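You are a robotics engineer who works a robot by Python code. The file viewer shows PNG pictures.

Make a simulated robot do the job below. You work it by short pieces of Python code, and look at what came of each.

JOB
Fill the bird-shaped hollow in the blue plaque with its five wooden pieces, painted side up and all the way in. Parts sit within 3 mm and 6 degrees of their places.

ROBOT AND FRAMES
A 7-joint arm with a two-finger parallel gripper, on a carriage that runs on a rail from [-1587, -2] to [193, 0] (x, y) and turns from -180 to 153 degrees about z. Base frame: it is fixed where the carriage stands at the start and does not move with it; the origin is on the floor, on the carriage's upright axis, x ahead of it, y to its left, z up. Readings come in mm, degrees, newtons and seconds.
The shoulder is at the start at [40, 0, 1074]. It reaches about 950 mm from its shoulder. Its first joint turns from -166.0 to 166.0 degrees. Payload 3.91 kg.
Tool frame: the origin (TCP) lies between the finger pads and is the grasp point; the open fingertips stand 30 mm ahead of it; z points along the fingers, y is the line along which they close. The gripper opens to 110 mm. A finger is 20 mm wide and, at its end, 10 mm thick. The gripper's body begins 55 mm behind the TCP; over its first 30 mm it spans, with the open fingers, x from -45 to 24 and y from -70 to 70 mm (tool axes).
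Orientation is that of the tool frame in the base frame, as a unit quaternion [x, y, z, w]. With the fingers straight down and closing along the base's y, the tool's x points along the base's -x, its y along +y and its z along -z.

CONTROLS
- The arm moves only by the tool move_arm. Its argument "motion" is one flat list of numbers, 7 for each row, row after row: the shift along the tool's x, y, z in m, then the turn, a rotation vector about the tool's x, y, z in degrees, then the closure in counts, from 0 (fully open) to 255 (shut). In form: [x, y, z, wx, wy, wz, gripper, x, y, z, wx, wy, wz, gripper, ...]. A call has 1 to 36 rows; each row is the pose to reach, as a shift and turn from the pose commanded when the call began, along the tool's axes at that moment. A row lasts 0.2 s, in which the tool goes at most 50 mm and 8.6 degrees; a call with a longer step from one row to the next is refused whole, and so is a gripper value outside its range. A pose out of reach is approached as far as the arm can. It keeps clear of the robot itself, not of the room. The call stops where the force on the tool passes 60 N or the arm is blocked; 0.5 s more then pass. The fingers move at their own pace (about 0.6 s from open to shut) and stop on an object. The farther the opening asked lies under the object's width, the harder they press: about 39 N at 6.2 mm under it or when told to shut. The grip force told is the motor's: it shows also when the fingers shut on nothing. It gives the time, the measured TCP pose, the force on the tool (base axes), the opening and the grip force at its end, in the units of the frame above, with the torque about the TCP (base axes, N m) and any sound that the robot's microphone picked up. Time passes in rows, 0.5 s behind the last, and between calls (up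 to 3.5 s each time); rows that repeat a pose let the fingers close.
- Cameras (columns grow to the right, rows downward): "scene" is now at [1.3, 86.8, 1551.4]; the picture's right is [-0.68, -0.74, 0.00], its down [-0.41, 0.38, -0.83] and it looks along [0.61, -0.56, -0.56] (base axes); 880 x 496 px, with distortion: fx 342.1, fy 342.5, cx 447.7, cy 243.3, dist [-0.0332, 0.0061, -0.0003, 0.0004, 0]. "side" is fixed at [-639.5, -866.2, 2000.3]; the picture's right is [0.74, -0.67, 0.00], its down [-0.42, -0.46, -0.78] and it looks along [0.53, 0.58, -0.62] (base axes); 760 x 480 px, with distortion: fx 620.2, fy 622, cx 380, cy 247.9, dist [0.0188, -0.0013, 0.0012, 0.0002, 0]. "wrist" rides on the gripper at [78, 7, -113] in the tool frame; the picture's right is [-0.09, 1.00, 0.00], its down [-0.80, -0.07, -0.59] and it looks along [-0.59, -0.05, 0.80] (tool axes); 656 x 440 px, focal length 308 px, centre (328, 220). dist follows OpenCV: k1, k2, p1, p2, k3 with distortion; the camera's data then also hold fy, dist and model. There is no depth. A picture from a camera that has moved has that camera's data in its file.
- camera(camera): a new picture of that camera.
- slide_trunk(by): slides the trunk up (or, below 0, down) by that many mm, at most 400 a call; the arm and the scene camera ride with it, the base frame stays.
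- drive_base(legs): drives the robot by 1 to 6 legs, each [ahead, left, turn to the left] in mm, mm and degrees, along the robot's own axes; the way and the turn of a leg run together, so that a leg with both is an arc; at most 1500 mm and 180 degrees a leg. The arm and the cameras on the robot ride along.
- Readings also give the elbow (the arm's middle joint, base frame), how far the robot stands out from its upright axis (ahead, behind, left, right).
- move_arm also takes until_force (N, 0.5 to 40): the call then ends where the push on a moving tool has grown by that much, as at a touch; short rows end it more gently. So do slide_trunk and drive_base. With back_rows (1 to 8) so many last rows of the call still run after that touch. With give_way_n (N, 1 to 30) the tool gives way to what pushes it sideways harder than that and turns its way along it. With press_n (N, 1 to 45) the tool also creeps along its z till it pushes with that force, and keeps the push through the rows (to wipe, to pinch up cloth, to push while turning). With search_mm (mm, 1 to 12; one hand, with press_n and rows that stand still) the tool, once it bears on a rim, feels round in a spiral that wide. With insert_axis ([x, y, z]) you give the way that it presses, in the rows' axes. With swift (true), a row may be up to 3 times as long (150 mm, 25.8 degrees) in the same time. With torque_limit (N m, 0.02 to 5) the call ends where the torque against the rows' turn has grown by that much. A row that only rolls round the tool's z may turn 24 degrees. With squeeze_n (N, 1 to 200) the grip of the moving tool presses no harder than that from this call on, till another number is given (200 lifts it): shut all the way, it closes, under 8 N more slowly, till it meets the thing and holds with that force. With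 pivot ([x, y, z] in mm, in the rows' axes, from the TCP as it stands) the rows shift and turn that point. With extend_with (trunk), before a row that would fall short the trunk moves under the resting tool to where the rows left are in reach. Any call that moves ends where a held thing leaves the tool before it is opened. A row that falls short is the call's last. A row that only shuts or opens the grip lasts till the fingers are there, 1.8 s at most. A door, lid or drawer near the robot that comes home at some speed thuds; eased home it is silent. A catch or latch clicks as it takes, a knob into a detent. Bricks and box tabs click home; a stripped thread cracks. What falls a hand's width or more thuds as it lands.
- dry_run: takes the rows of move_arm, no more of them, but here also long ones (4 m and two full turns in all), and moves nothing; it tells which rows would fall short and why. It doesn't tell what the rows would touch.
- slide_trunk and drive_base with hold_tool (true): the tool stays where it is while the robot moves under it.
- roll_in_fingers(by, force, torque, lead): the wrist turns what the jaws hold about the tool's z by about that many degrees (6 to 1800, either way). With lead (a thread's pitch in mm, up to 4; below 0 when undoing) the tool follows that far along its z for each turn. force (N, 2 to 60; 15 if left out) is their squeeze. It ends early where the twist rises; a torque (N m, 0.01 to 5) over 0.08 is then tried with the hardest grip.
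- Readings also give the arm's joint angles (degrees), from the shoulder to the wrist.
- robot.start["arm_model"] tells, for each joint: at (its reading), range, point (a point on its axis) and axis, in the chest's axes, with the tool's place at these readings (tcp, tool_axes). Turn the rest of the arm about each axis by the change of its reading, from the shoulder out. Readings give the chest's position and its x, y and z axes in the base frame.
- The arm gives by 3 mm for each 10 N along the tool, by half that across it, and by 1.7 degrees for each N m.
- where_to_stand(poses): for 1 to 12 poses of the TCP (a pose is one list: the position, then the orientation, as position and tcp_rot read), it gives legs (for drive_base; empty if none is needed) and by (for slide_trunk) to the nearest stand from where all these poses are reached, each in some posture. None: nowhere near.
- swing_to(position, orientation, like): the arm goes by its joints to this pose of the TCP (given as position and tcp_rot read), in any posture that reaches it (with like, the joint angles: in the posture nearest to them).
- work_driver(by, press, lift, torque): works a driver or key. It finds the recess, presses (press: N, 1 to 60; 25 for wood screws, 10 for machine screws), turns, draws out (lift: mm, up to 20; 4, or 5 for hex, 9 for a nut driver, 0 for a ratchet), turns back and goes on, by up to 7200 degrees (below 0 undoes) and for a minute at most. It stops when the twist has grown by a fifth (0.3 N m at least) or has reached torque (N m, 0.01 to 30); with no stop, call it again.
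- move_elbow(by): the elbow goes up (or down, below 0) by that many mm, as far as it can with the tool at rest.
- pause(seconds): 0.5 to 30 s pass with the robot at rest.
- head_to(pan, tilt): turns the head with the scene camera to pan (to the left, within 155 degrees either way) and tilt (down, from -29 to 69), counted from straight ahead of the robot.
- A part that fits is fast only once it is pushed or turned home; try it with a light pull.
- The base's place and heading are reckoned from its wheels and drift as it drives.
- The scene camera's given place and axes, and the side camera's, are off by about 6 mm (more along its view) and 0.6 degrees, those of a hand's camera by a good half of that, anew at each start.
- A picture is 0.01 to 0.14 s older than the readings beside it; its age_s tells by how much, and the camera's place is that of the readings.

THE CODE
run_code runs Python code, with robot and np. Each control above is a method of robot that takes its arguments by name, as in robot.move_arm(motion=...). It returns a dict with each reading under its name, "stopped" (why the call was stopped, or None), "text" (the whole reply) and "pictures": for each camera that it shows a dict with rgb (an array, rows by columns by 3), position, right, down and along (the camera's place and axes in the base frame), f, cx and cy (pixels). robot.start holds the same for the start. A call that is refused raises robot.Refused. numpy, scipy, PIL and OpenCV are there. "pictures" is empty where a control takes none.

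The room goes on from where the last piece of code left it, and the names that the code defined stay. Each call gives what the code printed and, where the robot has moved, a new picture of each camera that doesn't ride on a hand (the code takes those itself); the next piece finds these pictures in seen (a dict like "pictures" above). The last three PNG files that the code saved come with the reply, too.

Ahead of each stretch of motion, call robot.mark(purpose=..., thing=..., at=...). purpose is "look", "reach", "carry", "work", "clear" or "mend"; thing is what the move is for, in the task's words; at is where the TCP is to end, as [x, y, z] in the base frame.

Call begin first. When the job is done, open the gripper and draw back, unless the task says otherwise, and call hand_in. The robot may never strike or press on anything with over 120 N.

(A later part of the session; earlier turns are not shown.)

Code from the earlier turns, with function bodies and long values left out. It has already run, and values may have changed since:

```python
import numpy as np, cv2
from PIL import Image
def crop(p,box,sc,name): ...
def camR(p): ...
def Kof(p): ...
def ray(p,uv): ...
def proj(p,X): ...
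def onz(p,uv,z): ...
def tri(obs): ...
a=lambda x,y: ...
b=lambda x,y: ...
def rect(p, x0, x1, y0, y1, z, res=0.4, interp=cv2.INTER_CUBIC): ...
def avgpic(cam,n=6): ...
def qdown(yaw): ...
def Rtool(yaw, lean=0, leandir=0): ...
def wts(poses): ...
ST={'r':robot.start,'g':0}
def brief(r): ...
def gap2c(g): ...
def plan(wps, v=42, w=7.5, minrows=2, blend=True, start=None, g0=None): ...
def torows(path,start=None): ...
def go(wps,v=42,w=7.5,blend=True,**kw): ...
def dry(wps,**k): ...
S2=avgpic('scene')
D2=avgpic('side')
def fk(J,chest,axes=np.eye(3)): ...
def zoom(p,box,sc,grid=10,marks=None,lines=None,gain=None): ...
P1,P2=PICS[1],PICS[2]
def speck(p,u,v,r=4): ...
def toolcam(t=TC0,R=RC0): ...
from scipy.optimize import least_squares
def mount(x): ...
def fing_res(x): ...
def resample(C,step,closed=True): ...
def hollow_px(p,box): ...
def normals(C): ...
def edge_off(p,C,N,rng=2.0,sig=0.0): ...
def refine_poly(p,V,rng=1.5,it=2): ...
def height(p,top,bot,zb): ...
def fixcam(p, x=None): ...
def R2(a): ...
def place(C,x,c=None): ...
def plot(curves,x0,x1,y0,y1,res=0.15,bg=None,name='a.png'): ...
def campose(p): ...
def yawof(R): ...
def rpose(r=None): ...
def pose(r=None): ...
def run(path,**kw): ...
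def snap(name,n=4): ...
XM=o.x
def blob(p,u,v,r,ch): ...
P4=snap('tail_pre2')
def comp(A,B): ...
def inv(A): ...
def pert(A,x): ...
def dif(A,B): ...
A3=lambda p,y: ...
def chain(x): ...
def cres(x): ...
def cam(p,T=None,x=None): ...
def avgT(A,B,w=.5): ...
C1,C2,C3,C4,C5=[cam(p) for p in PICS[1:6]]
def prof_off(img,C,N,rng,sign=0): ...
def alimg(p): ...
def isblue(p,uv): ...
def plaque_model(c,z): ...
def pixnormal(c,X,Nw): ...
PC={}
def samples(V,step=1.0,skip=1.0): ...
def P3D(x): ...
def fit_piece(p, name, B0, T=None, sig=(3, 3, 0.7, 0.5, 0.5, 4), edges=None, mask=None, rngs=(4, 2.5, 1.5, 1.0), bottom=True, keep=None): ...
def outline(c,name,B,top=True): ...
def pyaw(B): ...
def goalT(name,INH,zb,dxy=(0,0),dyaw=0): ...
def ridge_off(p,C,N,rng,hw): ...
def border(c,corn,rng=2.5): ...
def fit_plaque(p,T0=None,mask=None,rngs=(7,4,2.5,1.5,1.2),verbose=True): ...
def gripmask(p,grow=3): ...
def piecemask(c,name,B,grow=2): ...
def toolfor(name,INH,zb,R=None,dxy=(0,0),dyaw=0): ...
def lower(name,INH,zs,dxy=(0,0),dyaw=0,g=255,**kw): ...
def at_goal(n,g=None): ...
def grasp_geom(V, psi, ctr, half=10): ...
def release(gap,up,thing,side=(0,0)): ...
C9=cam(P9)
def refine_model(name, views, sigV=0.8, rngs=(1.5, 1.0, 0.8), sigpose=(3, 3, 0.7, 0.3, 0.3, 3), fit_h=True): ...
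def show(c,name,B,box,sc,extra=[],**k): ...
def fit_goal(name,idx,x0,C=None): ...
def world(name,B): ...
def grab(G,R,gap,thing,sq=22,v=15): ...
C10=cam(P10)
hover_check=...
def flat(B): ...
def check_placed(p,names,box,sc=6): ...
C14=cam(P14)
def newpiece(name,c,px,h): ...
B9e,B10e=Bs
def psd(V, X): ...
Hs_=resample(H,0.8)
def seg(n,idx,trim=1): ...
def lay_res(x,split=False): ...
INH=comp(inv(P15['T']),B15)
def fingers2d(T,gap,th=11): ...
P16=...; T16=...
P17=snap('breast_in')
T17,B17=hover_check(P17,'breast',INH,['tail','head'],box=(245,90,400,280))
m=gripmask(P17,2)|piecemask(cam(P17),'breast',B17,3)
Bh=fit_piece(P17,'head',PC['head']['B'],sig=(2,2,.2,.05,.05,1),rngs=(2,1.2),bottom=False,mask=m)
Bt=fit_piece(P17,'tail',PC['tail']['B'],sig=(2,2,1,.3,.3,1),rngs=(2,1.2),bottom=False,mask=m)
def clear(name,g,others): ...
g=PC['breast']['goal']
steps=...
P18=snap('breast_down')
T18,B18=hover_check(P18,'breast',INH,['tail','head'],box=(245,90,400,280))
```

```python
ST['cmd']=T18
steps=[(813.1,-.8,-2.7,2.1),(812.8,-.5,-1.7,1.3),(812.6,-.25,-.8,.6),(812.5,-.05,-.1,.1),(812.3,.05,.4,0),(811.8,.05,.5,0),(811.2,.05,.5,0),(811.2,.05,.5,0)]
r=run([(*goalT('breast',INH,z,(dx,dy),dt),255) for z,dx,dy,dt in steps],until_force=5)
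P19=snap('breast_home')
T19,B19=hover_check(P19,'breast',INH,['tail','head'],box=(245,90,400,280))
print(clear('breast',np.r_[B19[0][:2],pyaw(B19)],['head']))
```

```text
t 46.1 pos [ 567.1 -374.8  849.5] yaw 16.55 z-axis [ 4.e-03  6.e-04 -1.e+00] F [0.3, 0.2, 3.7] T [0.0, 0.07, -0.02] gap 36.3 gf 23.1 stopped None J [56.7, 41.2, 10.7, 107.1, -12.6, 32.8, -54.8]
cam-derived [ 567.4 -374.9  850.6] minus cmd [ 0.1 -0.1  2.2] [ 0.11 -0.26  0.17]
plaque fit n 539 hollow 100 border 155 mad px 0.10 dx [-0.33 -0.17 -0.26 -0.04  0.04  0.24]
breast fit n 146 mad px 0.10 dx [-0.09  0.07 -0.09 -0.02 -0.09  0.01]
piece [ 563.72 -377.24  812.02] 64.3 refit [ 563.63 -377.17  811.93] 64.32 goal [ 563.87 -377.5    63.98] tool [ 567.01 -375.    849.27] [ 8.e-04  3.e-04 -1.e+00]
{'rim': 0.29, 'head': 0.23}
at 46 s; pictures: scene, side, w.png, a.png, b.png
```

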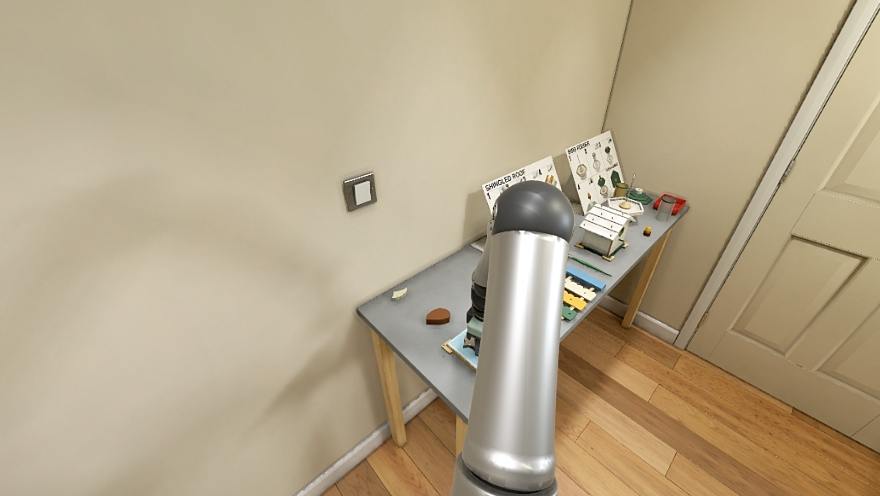

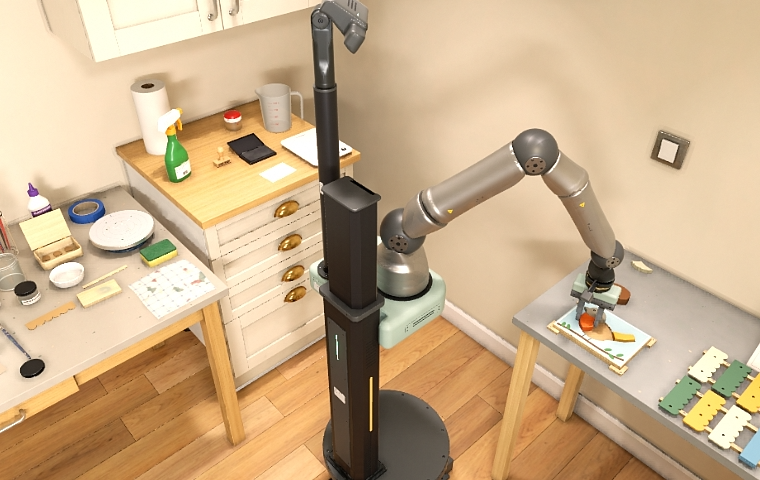

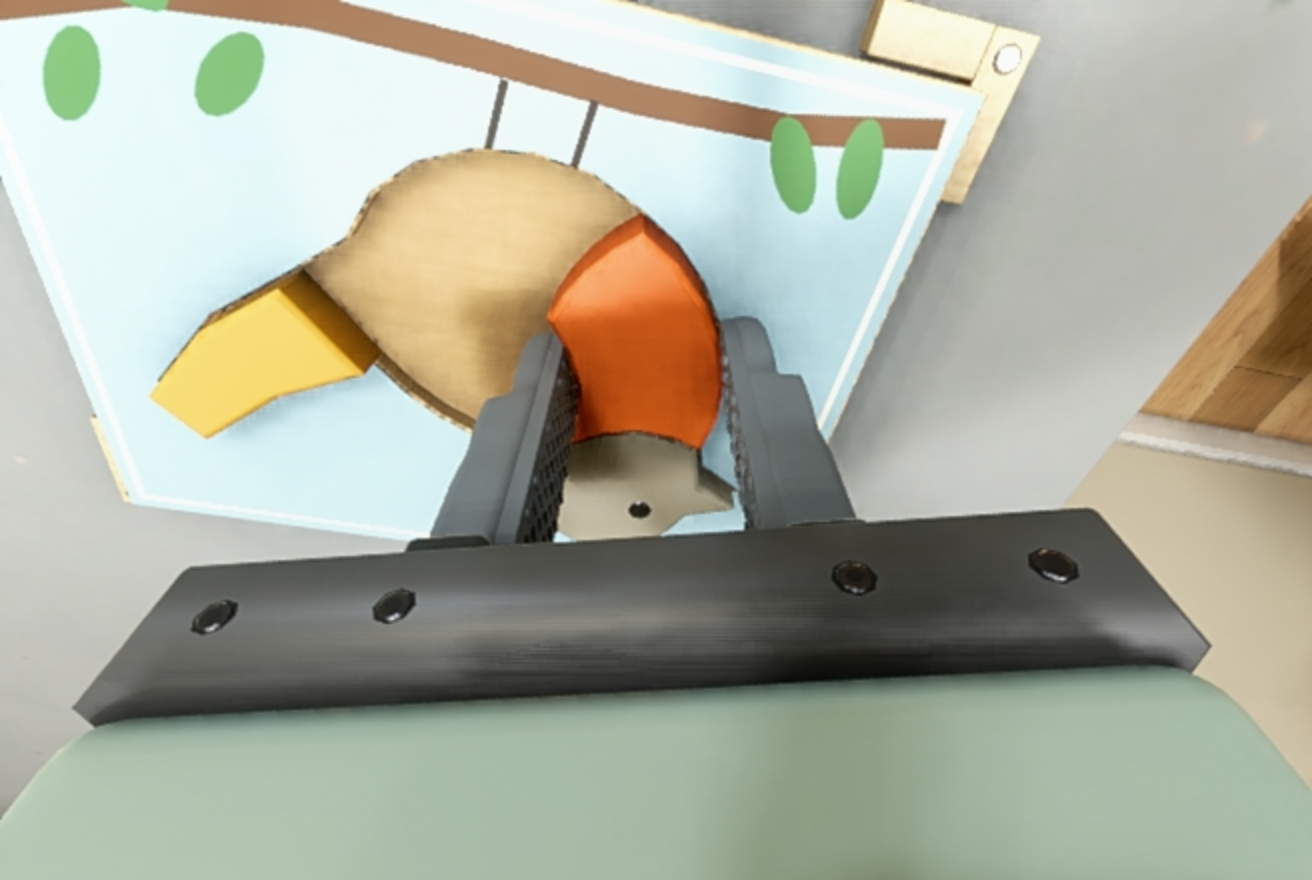

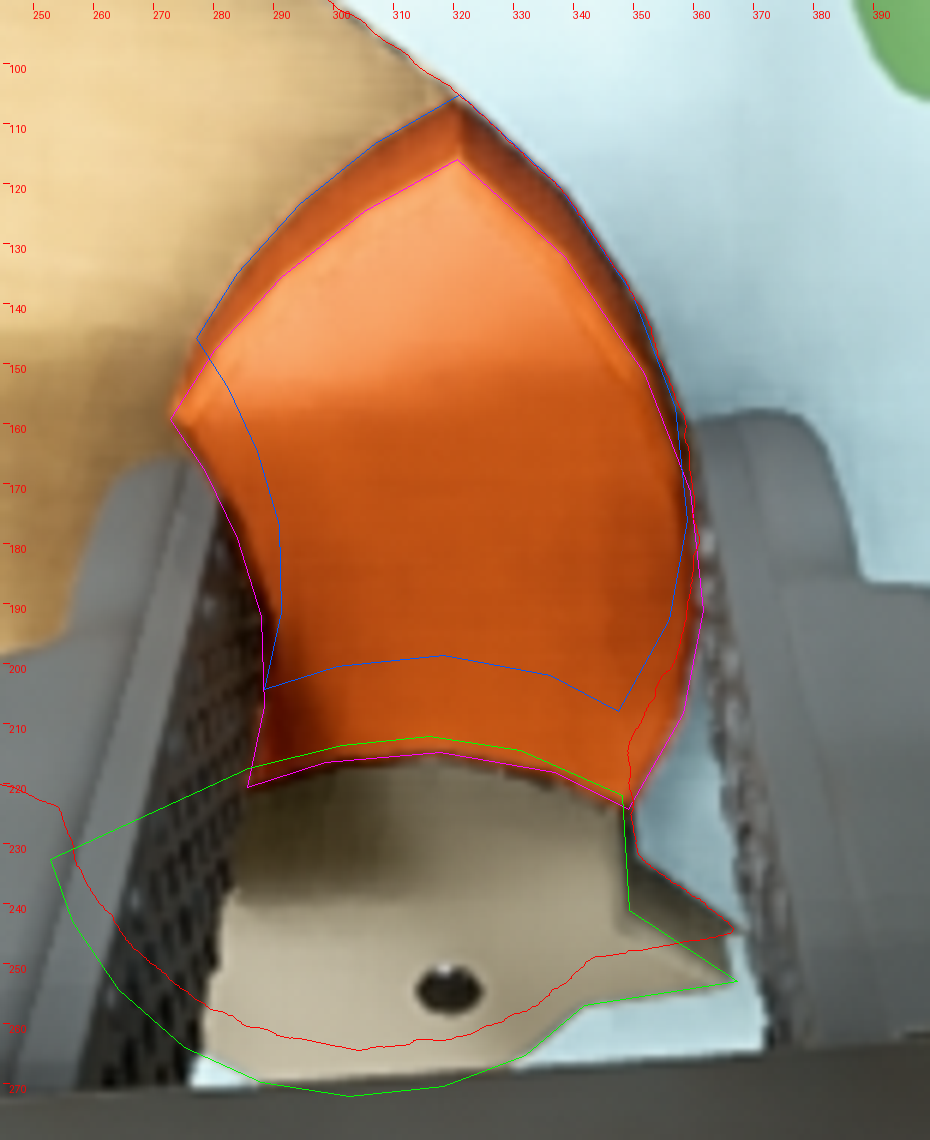

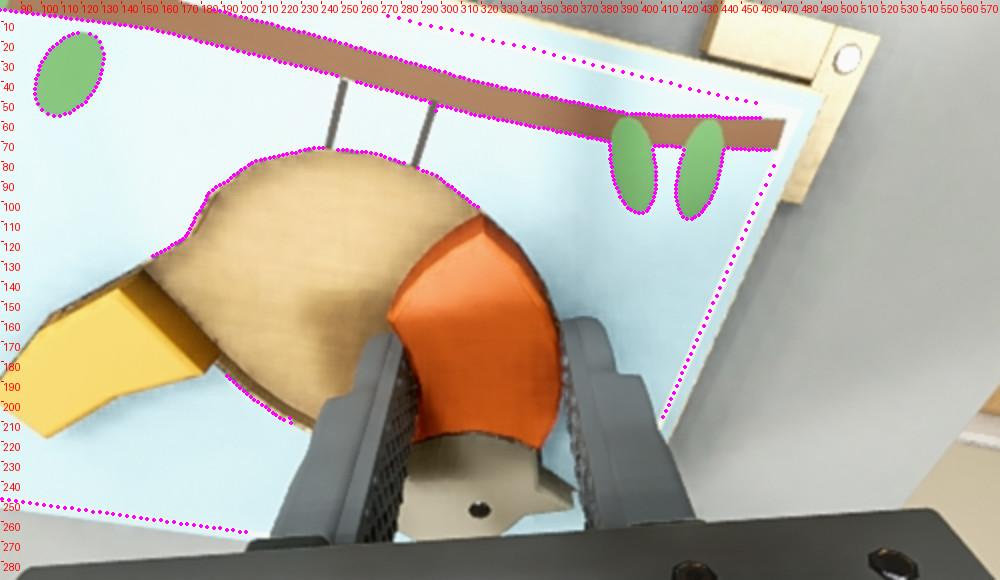

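```python
PC['breast']['B']=P3D([563.68,-377.2,812,0,0,64.3])
tc=toolcam(*mount(XM))
def ontool(uv,axis,val):
    d=ray(tc,uv);o=tc['position'];return (o+d*((val-o[axis])/d[:,axis:axis+1])).round(1)
print('rail lower',ontool([(93,283.5),(547,253.5)],2,-55));print('rail upper',ontool([(37,353.5),(605,322)],0,24))
print('green',ontool([(0,410),(25,370),(600,335),(655,425)],0,26))
print('table back edge',onz(C9,[(49.5,10),(53,120),(58,288)],800).round(1),onz(C14,[(521.5,188),(465,234)],800).round(1),onz(C10,[(4,20),(46,320)],800).round(1))
Image.fromarray(np.vstack([np.array(zoom(P2,(410,100,560,145),8)),np.array(zoom(P4,(425,95,575,145),8)),np.array(zoom(P16,(506,190,656,245),8))])).save('a.png')
Image.fromarray(np.hstack([np.array(zoom(S2,(335,163,385,218),9)),np.array(zoom(D2,(645,122,695,177),9))])).save('b.png')
Wb=world('belly',B9e);print(Wb.round(1))
for psi in (-112,-108,-104,-100,-96):
    for sft in (-3,0,3,6):
        u=np.array([np.cos(np.radians(psi)),np.sin(np.radians(psi))]);print(psi,sft,grasp_geom(Wb,psi,B9e[0][:2]+u*sft))
```

```text
rail lower [[ 23.2 -54.4 -55. ]
 [ 23.5  54.9 -55. ]]
rail upper [[ 24.  -53.4 -74. ]
 [ 24.   54.4 -73.7]]
green [[ 26.  -49.5 -85.2]
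 [ 26.  -50.8 -78.5]
 [ 26.   50.2 -77.3]
 [ 26.   48.1 -90.6]]
table back edge [[ 948.3 -427.9  800. ]
 [ 948.5 -373.5  800. ]
 [ 949.4 -224.2  800. ]] [[ 947.6 -219.2  800. ]
 [ 949.7 -265.1  800. ]] [[ 948.3 -430.9  800. ]
 [ 949.7 -222.   800. ]]
[[ 904.1 -381.2]
 [ 894.2 -373.9]
 [ 887.9 -362.9]
 [ 885.  -350.8]
 [ 885.5 -337.5]
 [ 889.4 -325.1]
 [ 896.3 -315.3]
 [ 899.7 -321.1]
 [ 905.  -327.4]
 [ 910.4 -332.1]
 [ 916.6 -336.2]
 [ 910.1 -347.6]
 [ 905.7 -359.1]
 [ 904.  -369.9]]
-112 -3 (array([ 897.45450338, -344.08772201]), np.float64(28.355304115743593), (np.float64(-9.8), np.float64(-7.9)), (np.float64(-9.9), np.float64(-6.1)))
-112 0 (array([ 896.24597478, -346.83504899]), np.float64(27.718647466771472), (np.float64(-9.9), np.float64(9.8)), (np.float64(-9.9), np.float64(-6.1)))
-112 3 (array([ 895.55573021, -349.79177631]), np.float64(28.19996547174526), (np.float64(8.8), np.float64(9.9)), (np.float64(-9.9), np.float64(-7.3)))
-112 6 (array([ 894.93450963, -352.77639113]), np.float64(28.450691161861414), (np.float64(8.7), np.float64(9.9)), (np.float64(-10.0), np.float64(-9.2)))
-108 -3 (array([ 898.16032192, -344.48802954]), np.float64(28.4806744305115), (np.float64(-10.0), np.float64(-8.6)), (np.float64(-9.8), np.float64(-1.9)))
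-108 0 (array([ 896.92918556, -347.24239576]), np.float64(27.805857570297235), (np.float64(-9.8), np.float64(-8.5)), (np.float64(-9.8), np.float64(-4.9)))
-108 3 (array([ 895.71757982, -350.00310786]), np.float64(27.172112129862512), (np.float64(-9.9), np.float64(-8.5)), (np.float64(-9.8), np.float64(-7.9)))
-108 6 (array([ 894.99840279, -352.92381975]), np.float64(26.545126176089866), (np.float64(8.2), np.float64(9.9)), (np.float64(-9.9), np.float64(-8.9)))
-104 -3 (array([ 898.69722369, -344.71685359]), np.float64(29.087344735968372), (np.float64(-9.8), np.float64(-8.9)), (np.float64(-8.5), np.float64(-2.5)))
-104 0 (array([ 897.5739029 , -347.52861915]), np.float64(28.2678933059708), (np.float64(-9.9), np.float64(-9.0)), (np.float64(-9.9), np.float64(-5.5)))
-104 3 (array([ 896.42407842, -350.33377659]), np.float64(27.39381178064002), (np.float64(-9.9), np.float64(-8.9)), (np.float64(-9.9), np.float64(-8.5)))
-104 6 (array([ 895.59045728, -353.21777239]), np.float64(25.97722352439598), (np.float64(-10.0), np.float64(-9.0)), (np.float64(-10.0), np.float64(-8.6)))
-100 -3 (array([ 899.3627552 , -344.87187416]), np.float64(29.83679412266406), (np.float64(-9.9), np.float64(-9.2)), (np.float64(-7.1), np.float64(-2.8)))
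-100 0 (array([ 898.3066849 , -347.73194031]), np.float64(28.75003222580142), (np.float64(-9.9), np.float64(-9.2)), (np.float64(-9.9), np.float64(-5.8)))
-100 3 (array([ 897.30721493, -350.60198662]), np.float64(27.54832336661309), (np.float64(-9.9), np.float64(-9.2)), (np.float64(-10.0), np.float64(-8.0)))
-100 6 (array([ 896.45485004, -353.49797153]), np.float64(26.047865673019487), (np.float64(-9.9), np.float64(-9.2)), (np.float64(-10.0), np.float64(-8.0)))
-96 -3 (array([ 900.11866364, -344.92597796]), np.float64(30.607616014364112), (np.float64(-10.0), np.float64(-9.4)), (np.float64(-7.3), np.float64(-1.6)))
-96 0 (array([ 899.12132858, -347.83767866]), np.float64(29.232584111085544), (np.float64(-9.8), np.float64(-9.3)), (np.float64(-9.9), np.float64(-4.6)))
-96 3 (array([ 898.22548078, -350.7600461 ]), np.float64(27.81522811595505), (np.float64(-9.9), np.float64(-9.4)), (np.float64(-10.0), np.float64(-5.8)))
-96 6 (array([ 897.37047744, -353.68670646]), np.float64(26.315733239853444), (np.float64(-10.0), np.float64(-9.4)), (np.float64(-10.0), np.float64(-5.8)))
at 46 s; pictures: a.png, b.png
```

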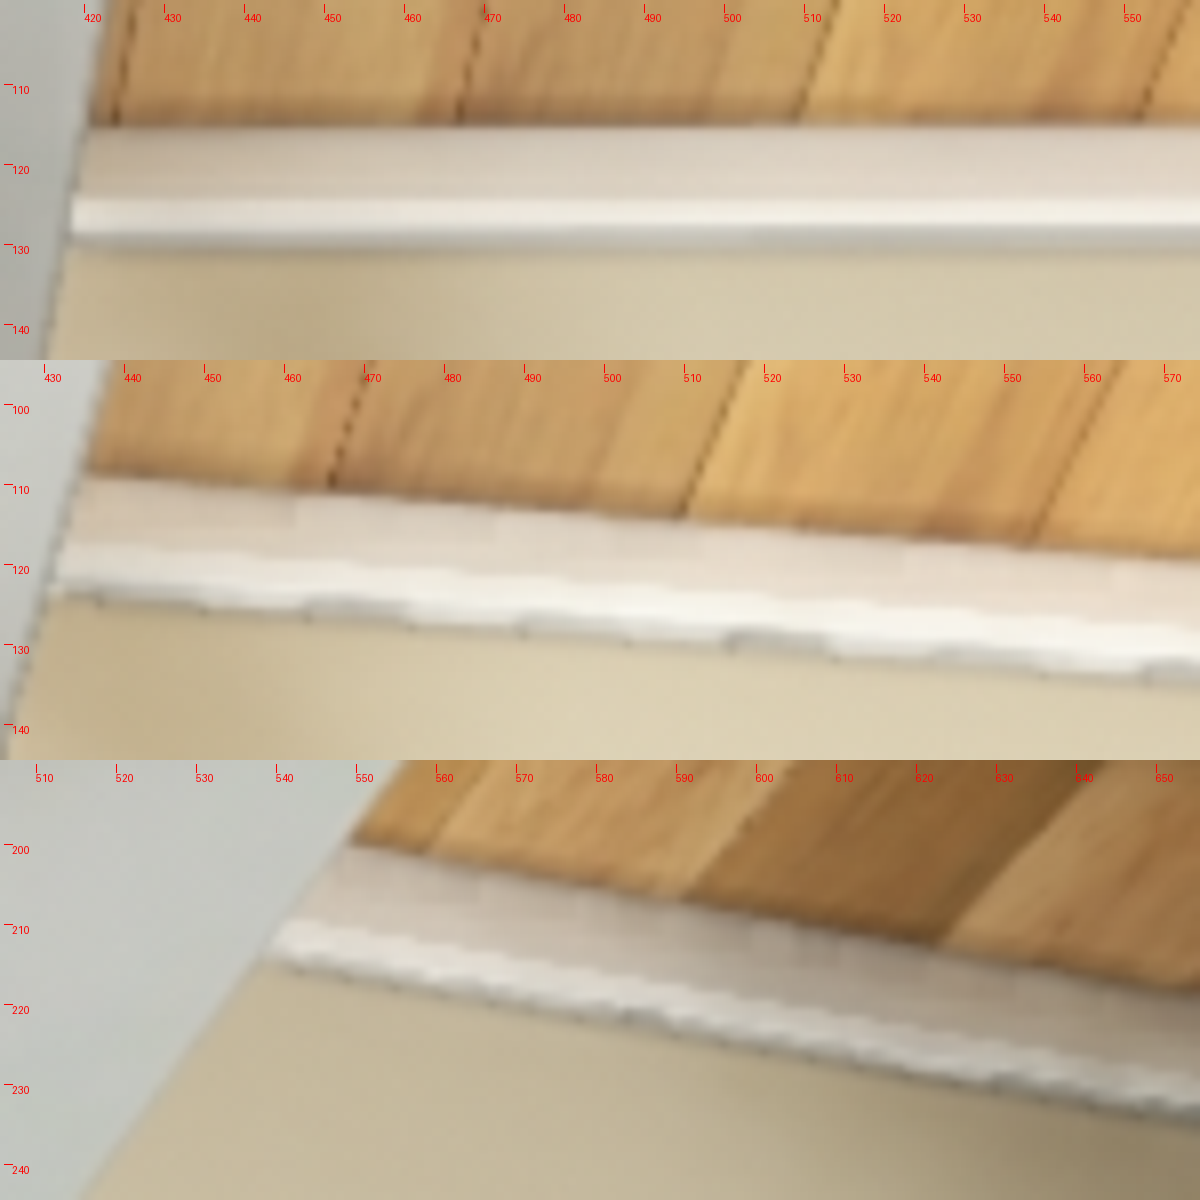

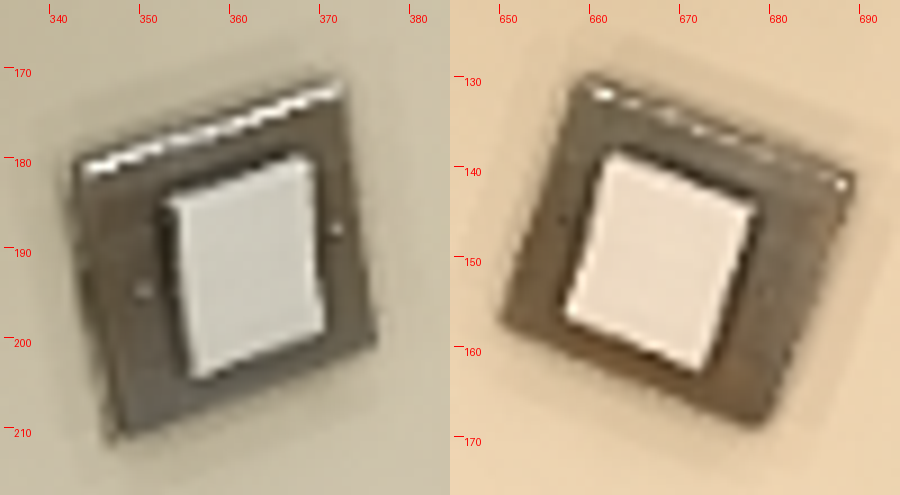

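```python
for c,pts in ((C2,[(440,115.2),(540,115)]),(C4,[(440,109.2),(560,118.4)]),(cam(P16),[(555,201),(650,218.5)])):
    print('skirting foot',onz(c,pts,0)[:,:2].round(0).tolist())
for c,a_,b_ in ((C2,(480,124.3),(480,130.2)),(C4,(500,122.3),(500,127.8)),(cam(P16),(600,219.3),(600,224.6))):
    for z in (80,90): print(z,onz(c,[a_,b_],z)[:,0].round(0))
print('switch rocker',tri([(S2,(361.8,192)),(D2,(667.8,150.6))]))
print('switch corners',tri([(S2,(348,211)),(D2,(650,157))]),tri([(S2,(376.5,200.8)),(D2,(679.5,169.5))]))
print('ref: wing corner',tri([(S2,proj(S2,[[747.5,-333.3,821]])[0]),(D2,proj(D2,[[747.5,-333.3,821]])[0])])[0])
Image.fromarray(np.hstack([np.array(zoom(S2,(345,275,455,345),6,marks=proj(S2,[[949,-220,800],[904,-381,812],[896,-315,812],[916.6,-336,812]]))),np.array(zoom(D2,(590,225,700,295),6,marks=proj(D2,[[949,-220,800],[904,-381,812],[896,-315,812],[916.6,-336,812]])))])).save('a.png')
def tipT(tip,psi,lean,ld):
    R=Rtool(psi,lean,ld);return (np.array(tip,float)-R.apply([0,0,30]),R)
for psi in (-113,67):
  for lean in (6,8,10,12):
    T1=tipT((897,-345,828),psi,lean,-23);T2=tipT((897,-345,805.5),psi,lean,-23);T3=tipT((869,-333,806),psi,0,-23)
    ext=max((T2[0]+T2[1].apply([x,y,z]))[0] for x in (-45,24) for y in (-56,56) for z in (-55,-110))
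    ext3=max((T3[0]+T3[1].apply([x,y,z]))[0] for x in (-45,24) for y in (-56,56) for z in (-55,-110))
    p0,R0=pose()
    print(psi,lean,round(ext),round(ext3),dry([(p0+[0,0,35],R0,150),(*T1,170),(*T2,170),(*T3,170)],w=8.2).replace('\n',' '))
```

```text
skirting foot [[943.0, 86.0], [942.0, 416.0]]
skirting foot [[944.0, 89.0], [944.0, 472.0]]
skirting foot [[939.0, 581.0], [940.0, 1002.0]]
80 [946. 965.]
90 [943. 961.]
80 [946. 961.]
90 [943. 958.]
80 [941. 962.]
90 [936. 957.]
switch rocker (array([ 931.398163  , -294.83028278, 1166.14328177]), [np.float64(3.591678661769049), np.float64(3.5916786617691474)])
switch corners (array([ 938.52529823, -251.37944165, 1124.5689975 ]), [np.float64(3.1023298400959898), np.float64(3.1023298400959427)]) (array([ 938.02366381, -337.81758073, 1123.59833198]), [np.float64(3.5282794335722207), np.float64(3.5282794335725964)])
ref: wing corner [ 747.5 -333.3  821. ]
-113 6 949 930 every row is in reach
-113 8 947 930 every row is in reach
-113 10 944 930 every row is in reach
-113 12 941 930 every row is in reach
67 6 958 938 every row is in reach
67 8 955 938 every row is in reach
67 10 952 938 every row is in reach
67 12 949 938 every row is in reach
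at 46 s; pictures: scene, side, a.png
```

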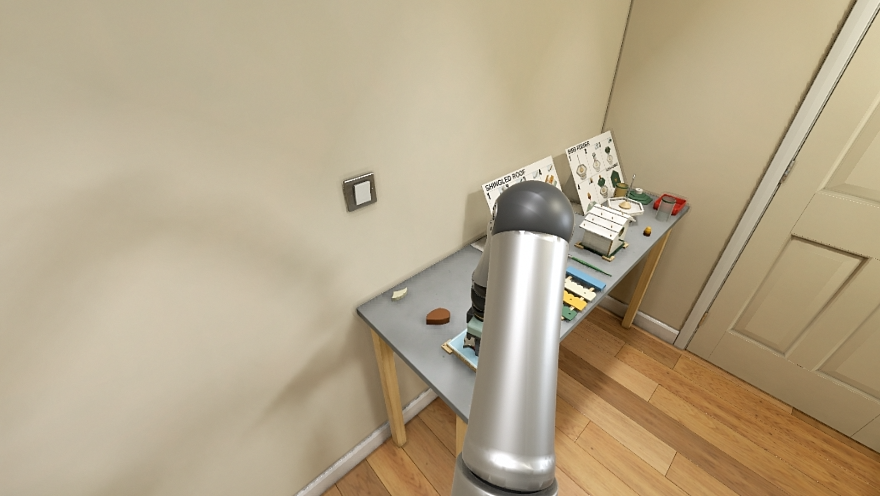

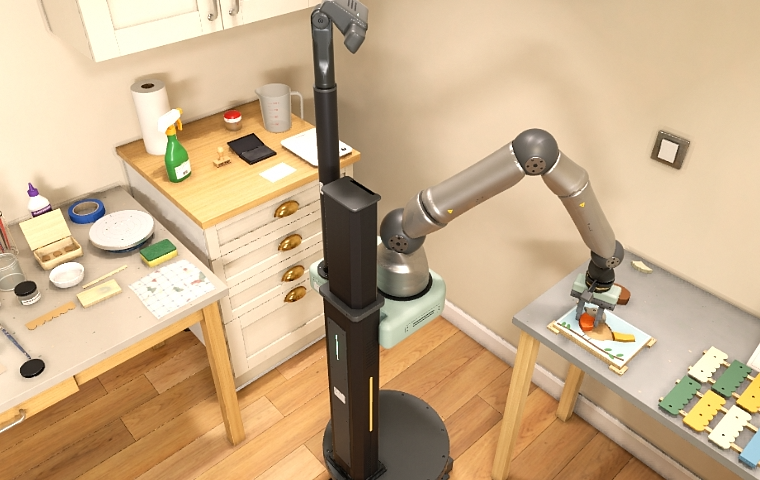

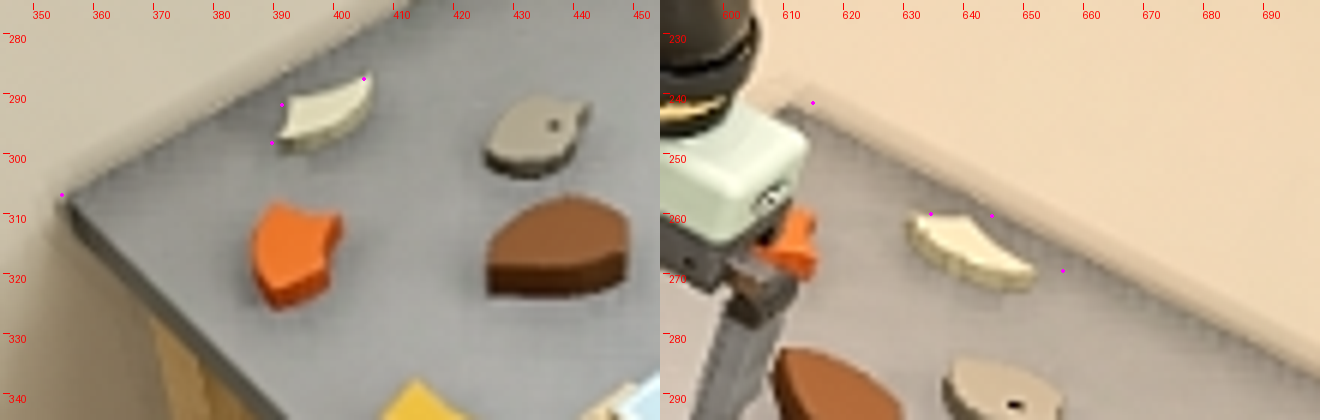

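```python
ST['cmd']=(T19[0]+[0,0,-.9],T19[1])
release(48,34,'orange breast piece')
P20=snap('breast_done')
out=check_placed(P20,['breast','head','tail'],(90,55,400,260),4)
psi=-112;u=np.array([np.cos(np.radians(psi)),np.sin(np.radians(psi))]);gg=grasp_geom(Wb,psi,B9e[0][:2]);print(gg)
Tgoal=comp(P3D([*PC['belly']['goal'][:2],812,0,0,PC['belly']['goal'][2]]),comp(inv(flat(B9e)),(np.r_[gg[0],835.5],Rtool(psi))))
print('finger room',[psd(world('breast',PC['breast']['B']),resample(f,.5)).min().round(1) for g_ in (27,37) for f in fingers2d(Tgoal,g_)])
T1=tipT((*gg[0],829),psi,8,-22)
wp=[((845,-330,878),Rtool(-108,6,-22),gap2c(40)),(*T1,gap2c(40))]
t=dry(wp,w=8.2);print(t)
if t.startswith('every'):
    robot.mark(purpose='reach',thing='cream belly piece',at=[float(gg[0][0])-4,float(gg[0][1]),835.5])
    go(wp,w=8.2,until_force=None) if False else go(wp,w=8.2)
    P21=snap('belly_pre');P21['T']=avgT(P21['cmd'],campose(P21),.6);C21=cam(P21)
    B21=fit_piece(P21,'belly',flat(B9e),mask=gripmask(P21,1),sig=(4,4,.7,.1,.1,3),rngs=(7,4,2,1))
    show(C21,'belly',B21,(250,85,410,245),6).save('b.png')
```

```text
t 47.6 pos [ 566.1 -373.9  881.8] yaw 16.55 z-axis [ 0.0037  0.0026 -1.    ] F [0.2, -0.1, 0.4] T [0.0, -0.04, 0.01] gap 47.9 gf 0.0 stopped None J [57.5, 37.4, 11.7, 107.3, -11.6, 36.5, -55.6]
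cam-derived [ 565.8 -373.6  882.4] minus cmd [-1.2  1.4  0. ] [ 0.12 -0.08 -0.11]
plaque fit n 525 hollow 93 border 212 mad px 0.10 dx [ 0.08 -0.38 -0.03  0.02  0.07  0.02]
breast fit n 190 mad px 0.11 dx [-0.18  0.05 -0.15  0.28  0.37 -0.23]
   breast [ 563.5  -377.15  811.85] 64.07 goal [ 563.87 -377.5    63.98]
head fit n 157 mad px 0.12 dx [ 0.73  0.32 -0.11  1.32  0.39  0.89]
   head [ 606.83 -374.18  811.89] -172.61 goal [ 606.41 -374.18 -173.29]
tail fit n 192 mad px 0.09 dx [-0.64  0.93  0.03  0.47 -0.68 -0.02]
   tail [ 586.71 -470.77  811.83] 118.78 goal [ 587.22 -471.92  118.78]
(array([ 896.24597478, -346.83504899]), np.float64(27.718647466771472), (np.float64(-9.9), np.float64(9.8)), (np.float64(-9.9), np.float64(-6.1)))
finger room [np.float64(8.0), np.float64(17.5), np.float64(8.6), np.float64(20.4)]
every row is in reach
t 51.7 pos [ 890.6 -346.7  859.2] yaw -112.09 z-axis [ 0.1325 -0.0503 -0.9899] F [-0.2, -0.2, 0.2] T [0.01, 0.0, 0.03] gap 41.3 gf 0.1 stopped None J [20.9, 70.4, -19.2, 44.6, 22.0, 59.4, 75.4]
cam-derived [ 892.5 -345.7  859.7] minus cmd [ 0.1 -0.5  1. ] [ 0.   -0.2   0.04]
belly fit n 213 mad px 0.15 dx [ 0.28 -1.97 -1.72  0.01 -0.01  0.52]
at 52 s; pictures: scene, side, a.png, w.png, b.png
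```

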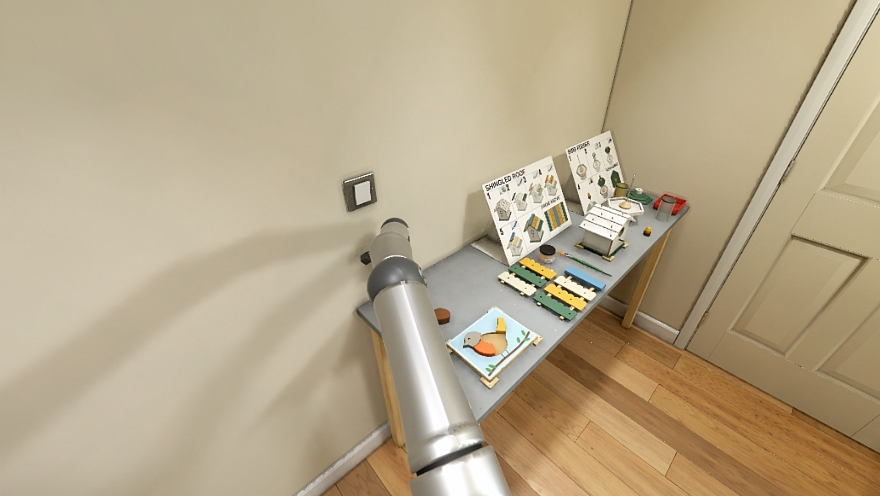

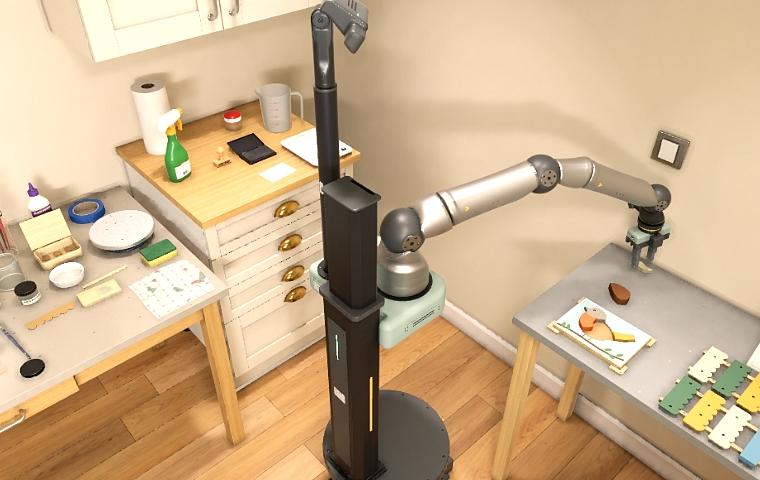

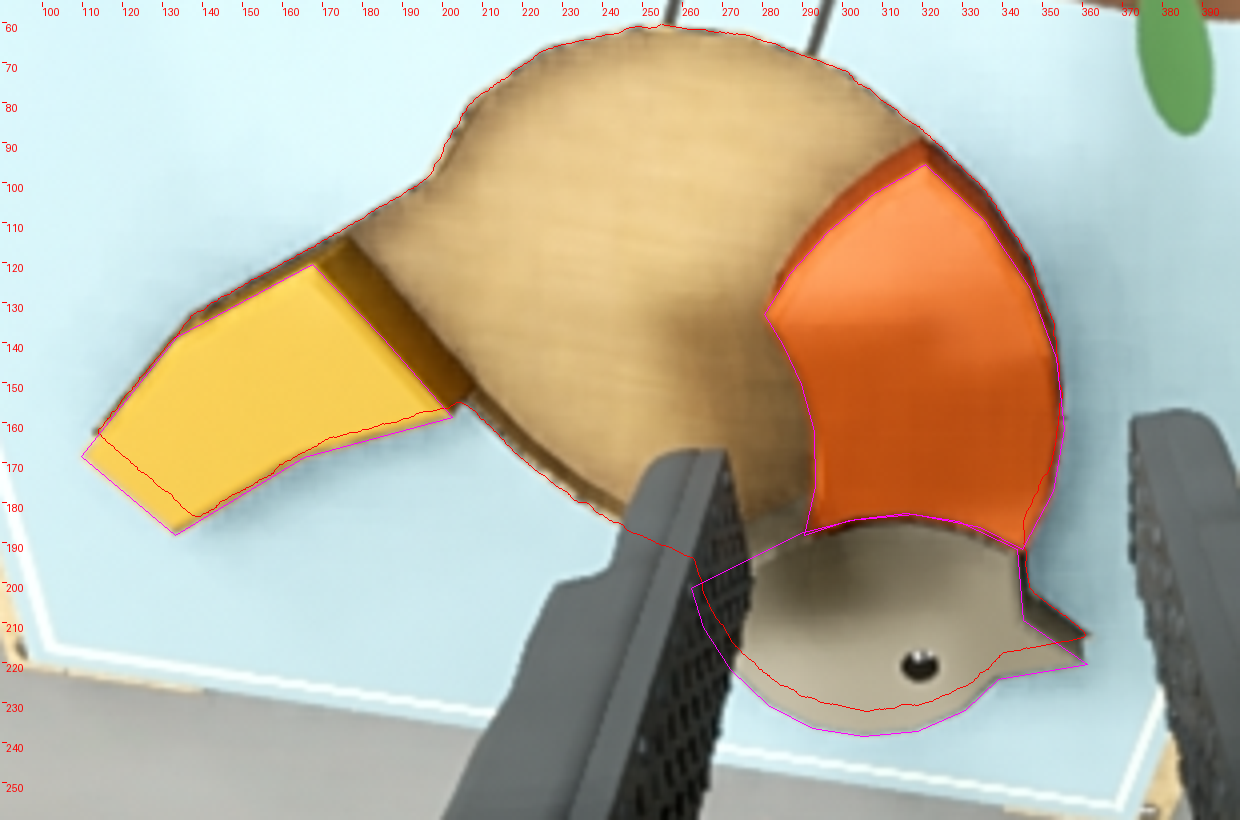

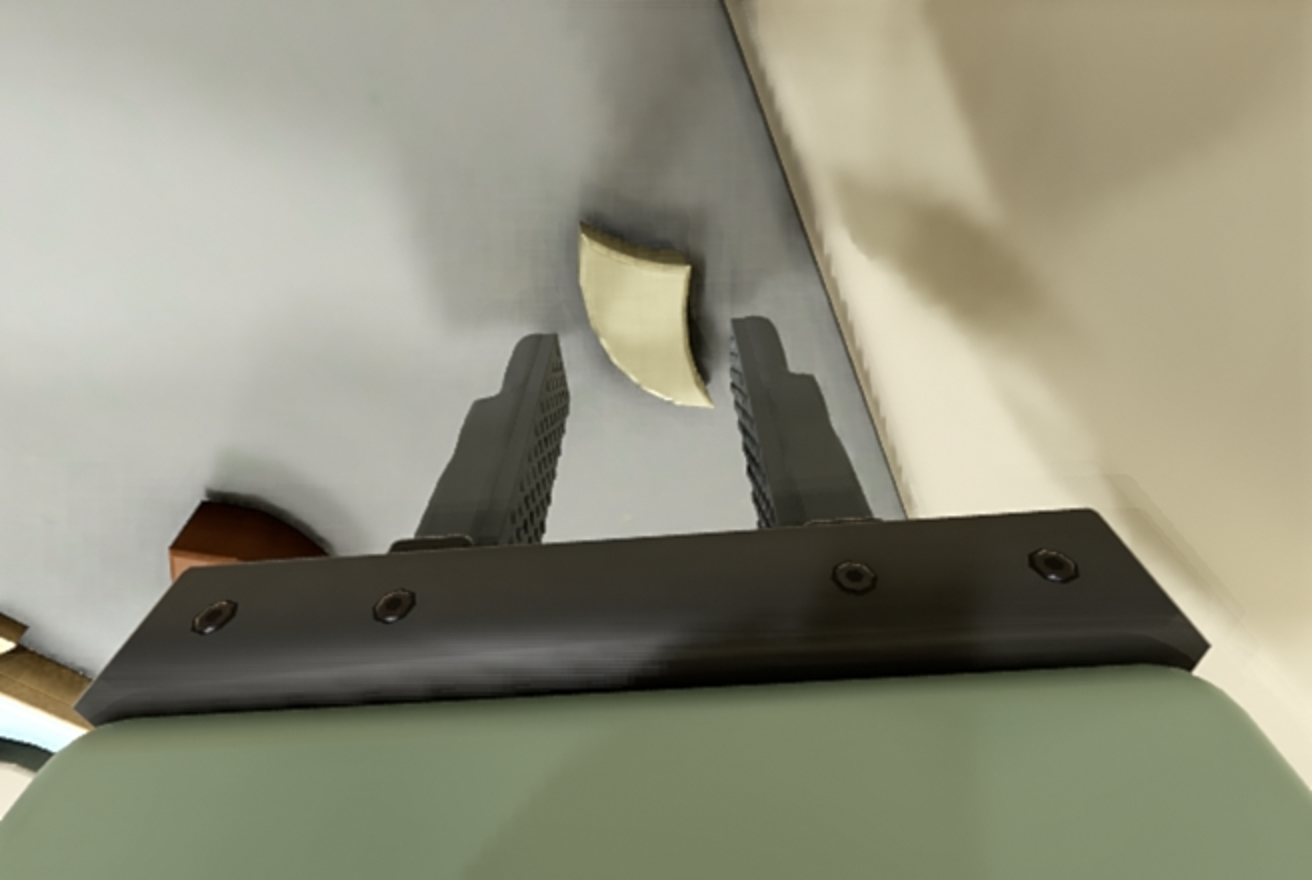

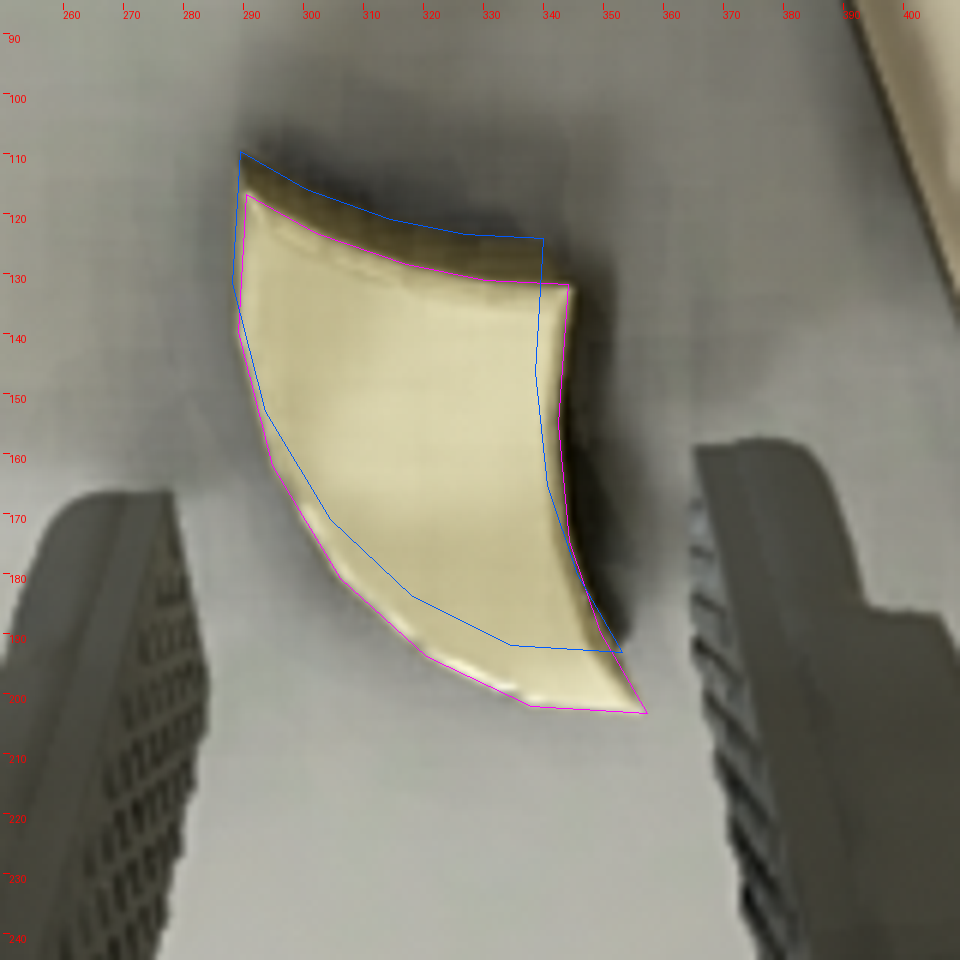

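```python
Bs=refine_model('belly',[(C9,flat(B9e),None),(C10,flat(B10e),None),(C21,P3D([*B21[0][:2]+[.3,1],799.5,0,0,pyaw(B21)]),gripmask(P21,1))],rngs=(1.5,1.0,.8),sigV=.5,sigpose=(3,3,.5,.1,.1,3))
B21=Bs[2];Wb=world('belly',B21)
show(C21,'belly',B21,(250,85,410,245),6).save('b.png')
for psi in (-114,-112,-110): print(psi,grasp_geom(Wb,psi,B21[0][:2]))
psi=-112;gg=grasp_geom(Wb,psi,B21[0][:2]);c0=gg[0];ax=np.array([np.cos(np.radians(-22)),np.sin(np.radians(-22))])
ST['cmd']=P21['T']
g=gap2c(39)
robot.mark(purpose='reach',thing='cream belly piece',at=[float(x) for x in tipT((*c0,806),psi,8,-22)[0]])
r=go([(*tipT((*c0,805.8),psi,8,-22),g)],v=12,until_force=4)
P22=snap('belly_around');P22['T']=avgT(P22['cmd'],campose(P22),.3);C22=cam(P22)
B22=fit_piece(P22,'belly',flat(B21),mask=gripmask(P22,1),sig=(2,2,1,.1,.1,3),rngs=(3,2,1));print(B22[0])
show(C22,'belly',B22,(250,100,410,260),6).save('a.png')
```

```text
belly h 12.29 mad 0.1 [([898.6, -347.8, 799.6], np.float64(-0.1)), ([899.1, -347.4, 799.4], np.float64(-0.3)), ([898.9, -349.6, 798.2], np.float64(0.3))]
-114 (array([ 896.62031006, -348.58294102]), np.float64(28.758877174414238), (np.float64(9.0), np.float64(9.9)), (np.float64(-9.8), np.float64(-7.4)))
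-112 (array([ 896.56539302, -348.65480036]), np.float64(27.906651109714062), (np.float64(-9.9), np.float64(9.9)), (np.float64(-9.8), np.float64(-6.4)))
-110 (array([ 896.83691433, -348.84725617]), np.float64(27.80728169692111), (np.float64(-9.9), np.float64(-8.6)), (np.float64(-10.0), np.float64(-5.0)))
t 53.3 pos [ 892.2 -347.3  836.9] yaw -112.41 z-axis [ 0.1334 -0.0523 -0.9897] F [-0.3, -0.1, 0.6] T [-0.01, 0.01, -0.03] gap 39.1 gf 0.0 stopped None J [21.2, 72.8, -19.0, 43.4, 22.2, 58.2, 75.9]
cam-derived [ 894.  -346.3  838.5] minus cmd [1.3 0.8 3. ] [ 0.06 -0.24 -0.38]
belly fit n 201 mad px 0.14 dx [-0.15  0.46 -0.4   0.   -0.01  0.45]
[ 898.74823701 -349.14396193  797.75914143]
at 53 s; pictures: scene, side, b.png, w.png, a.png
```

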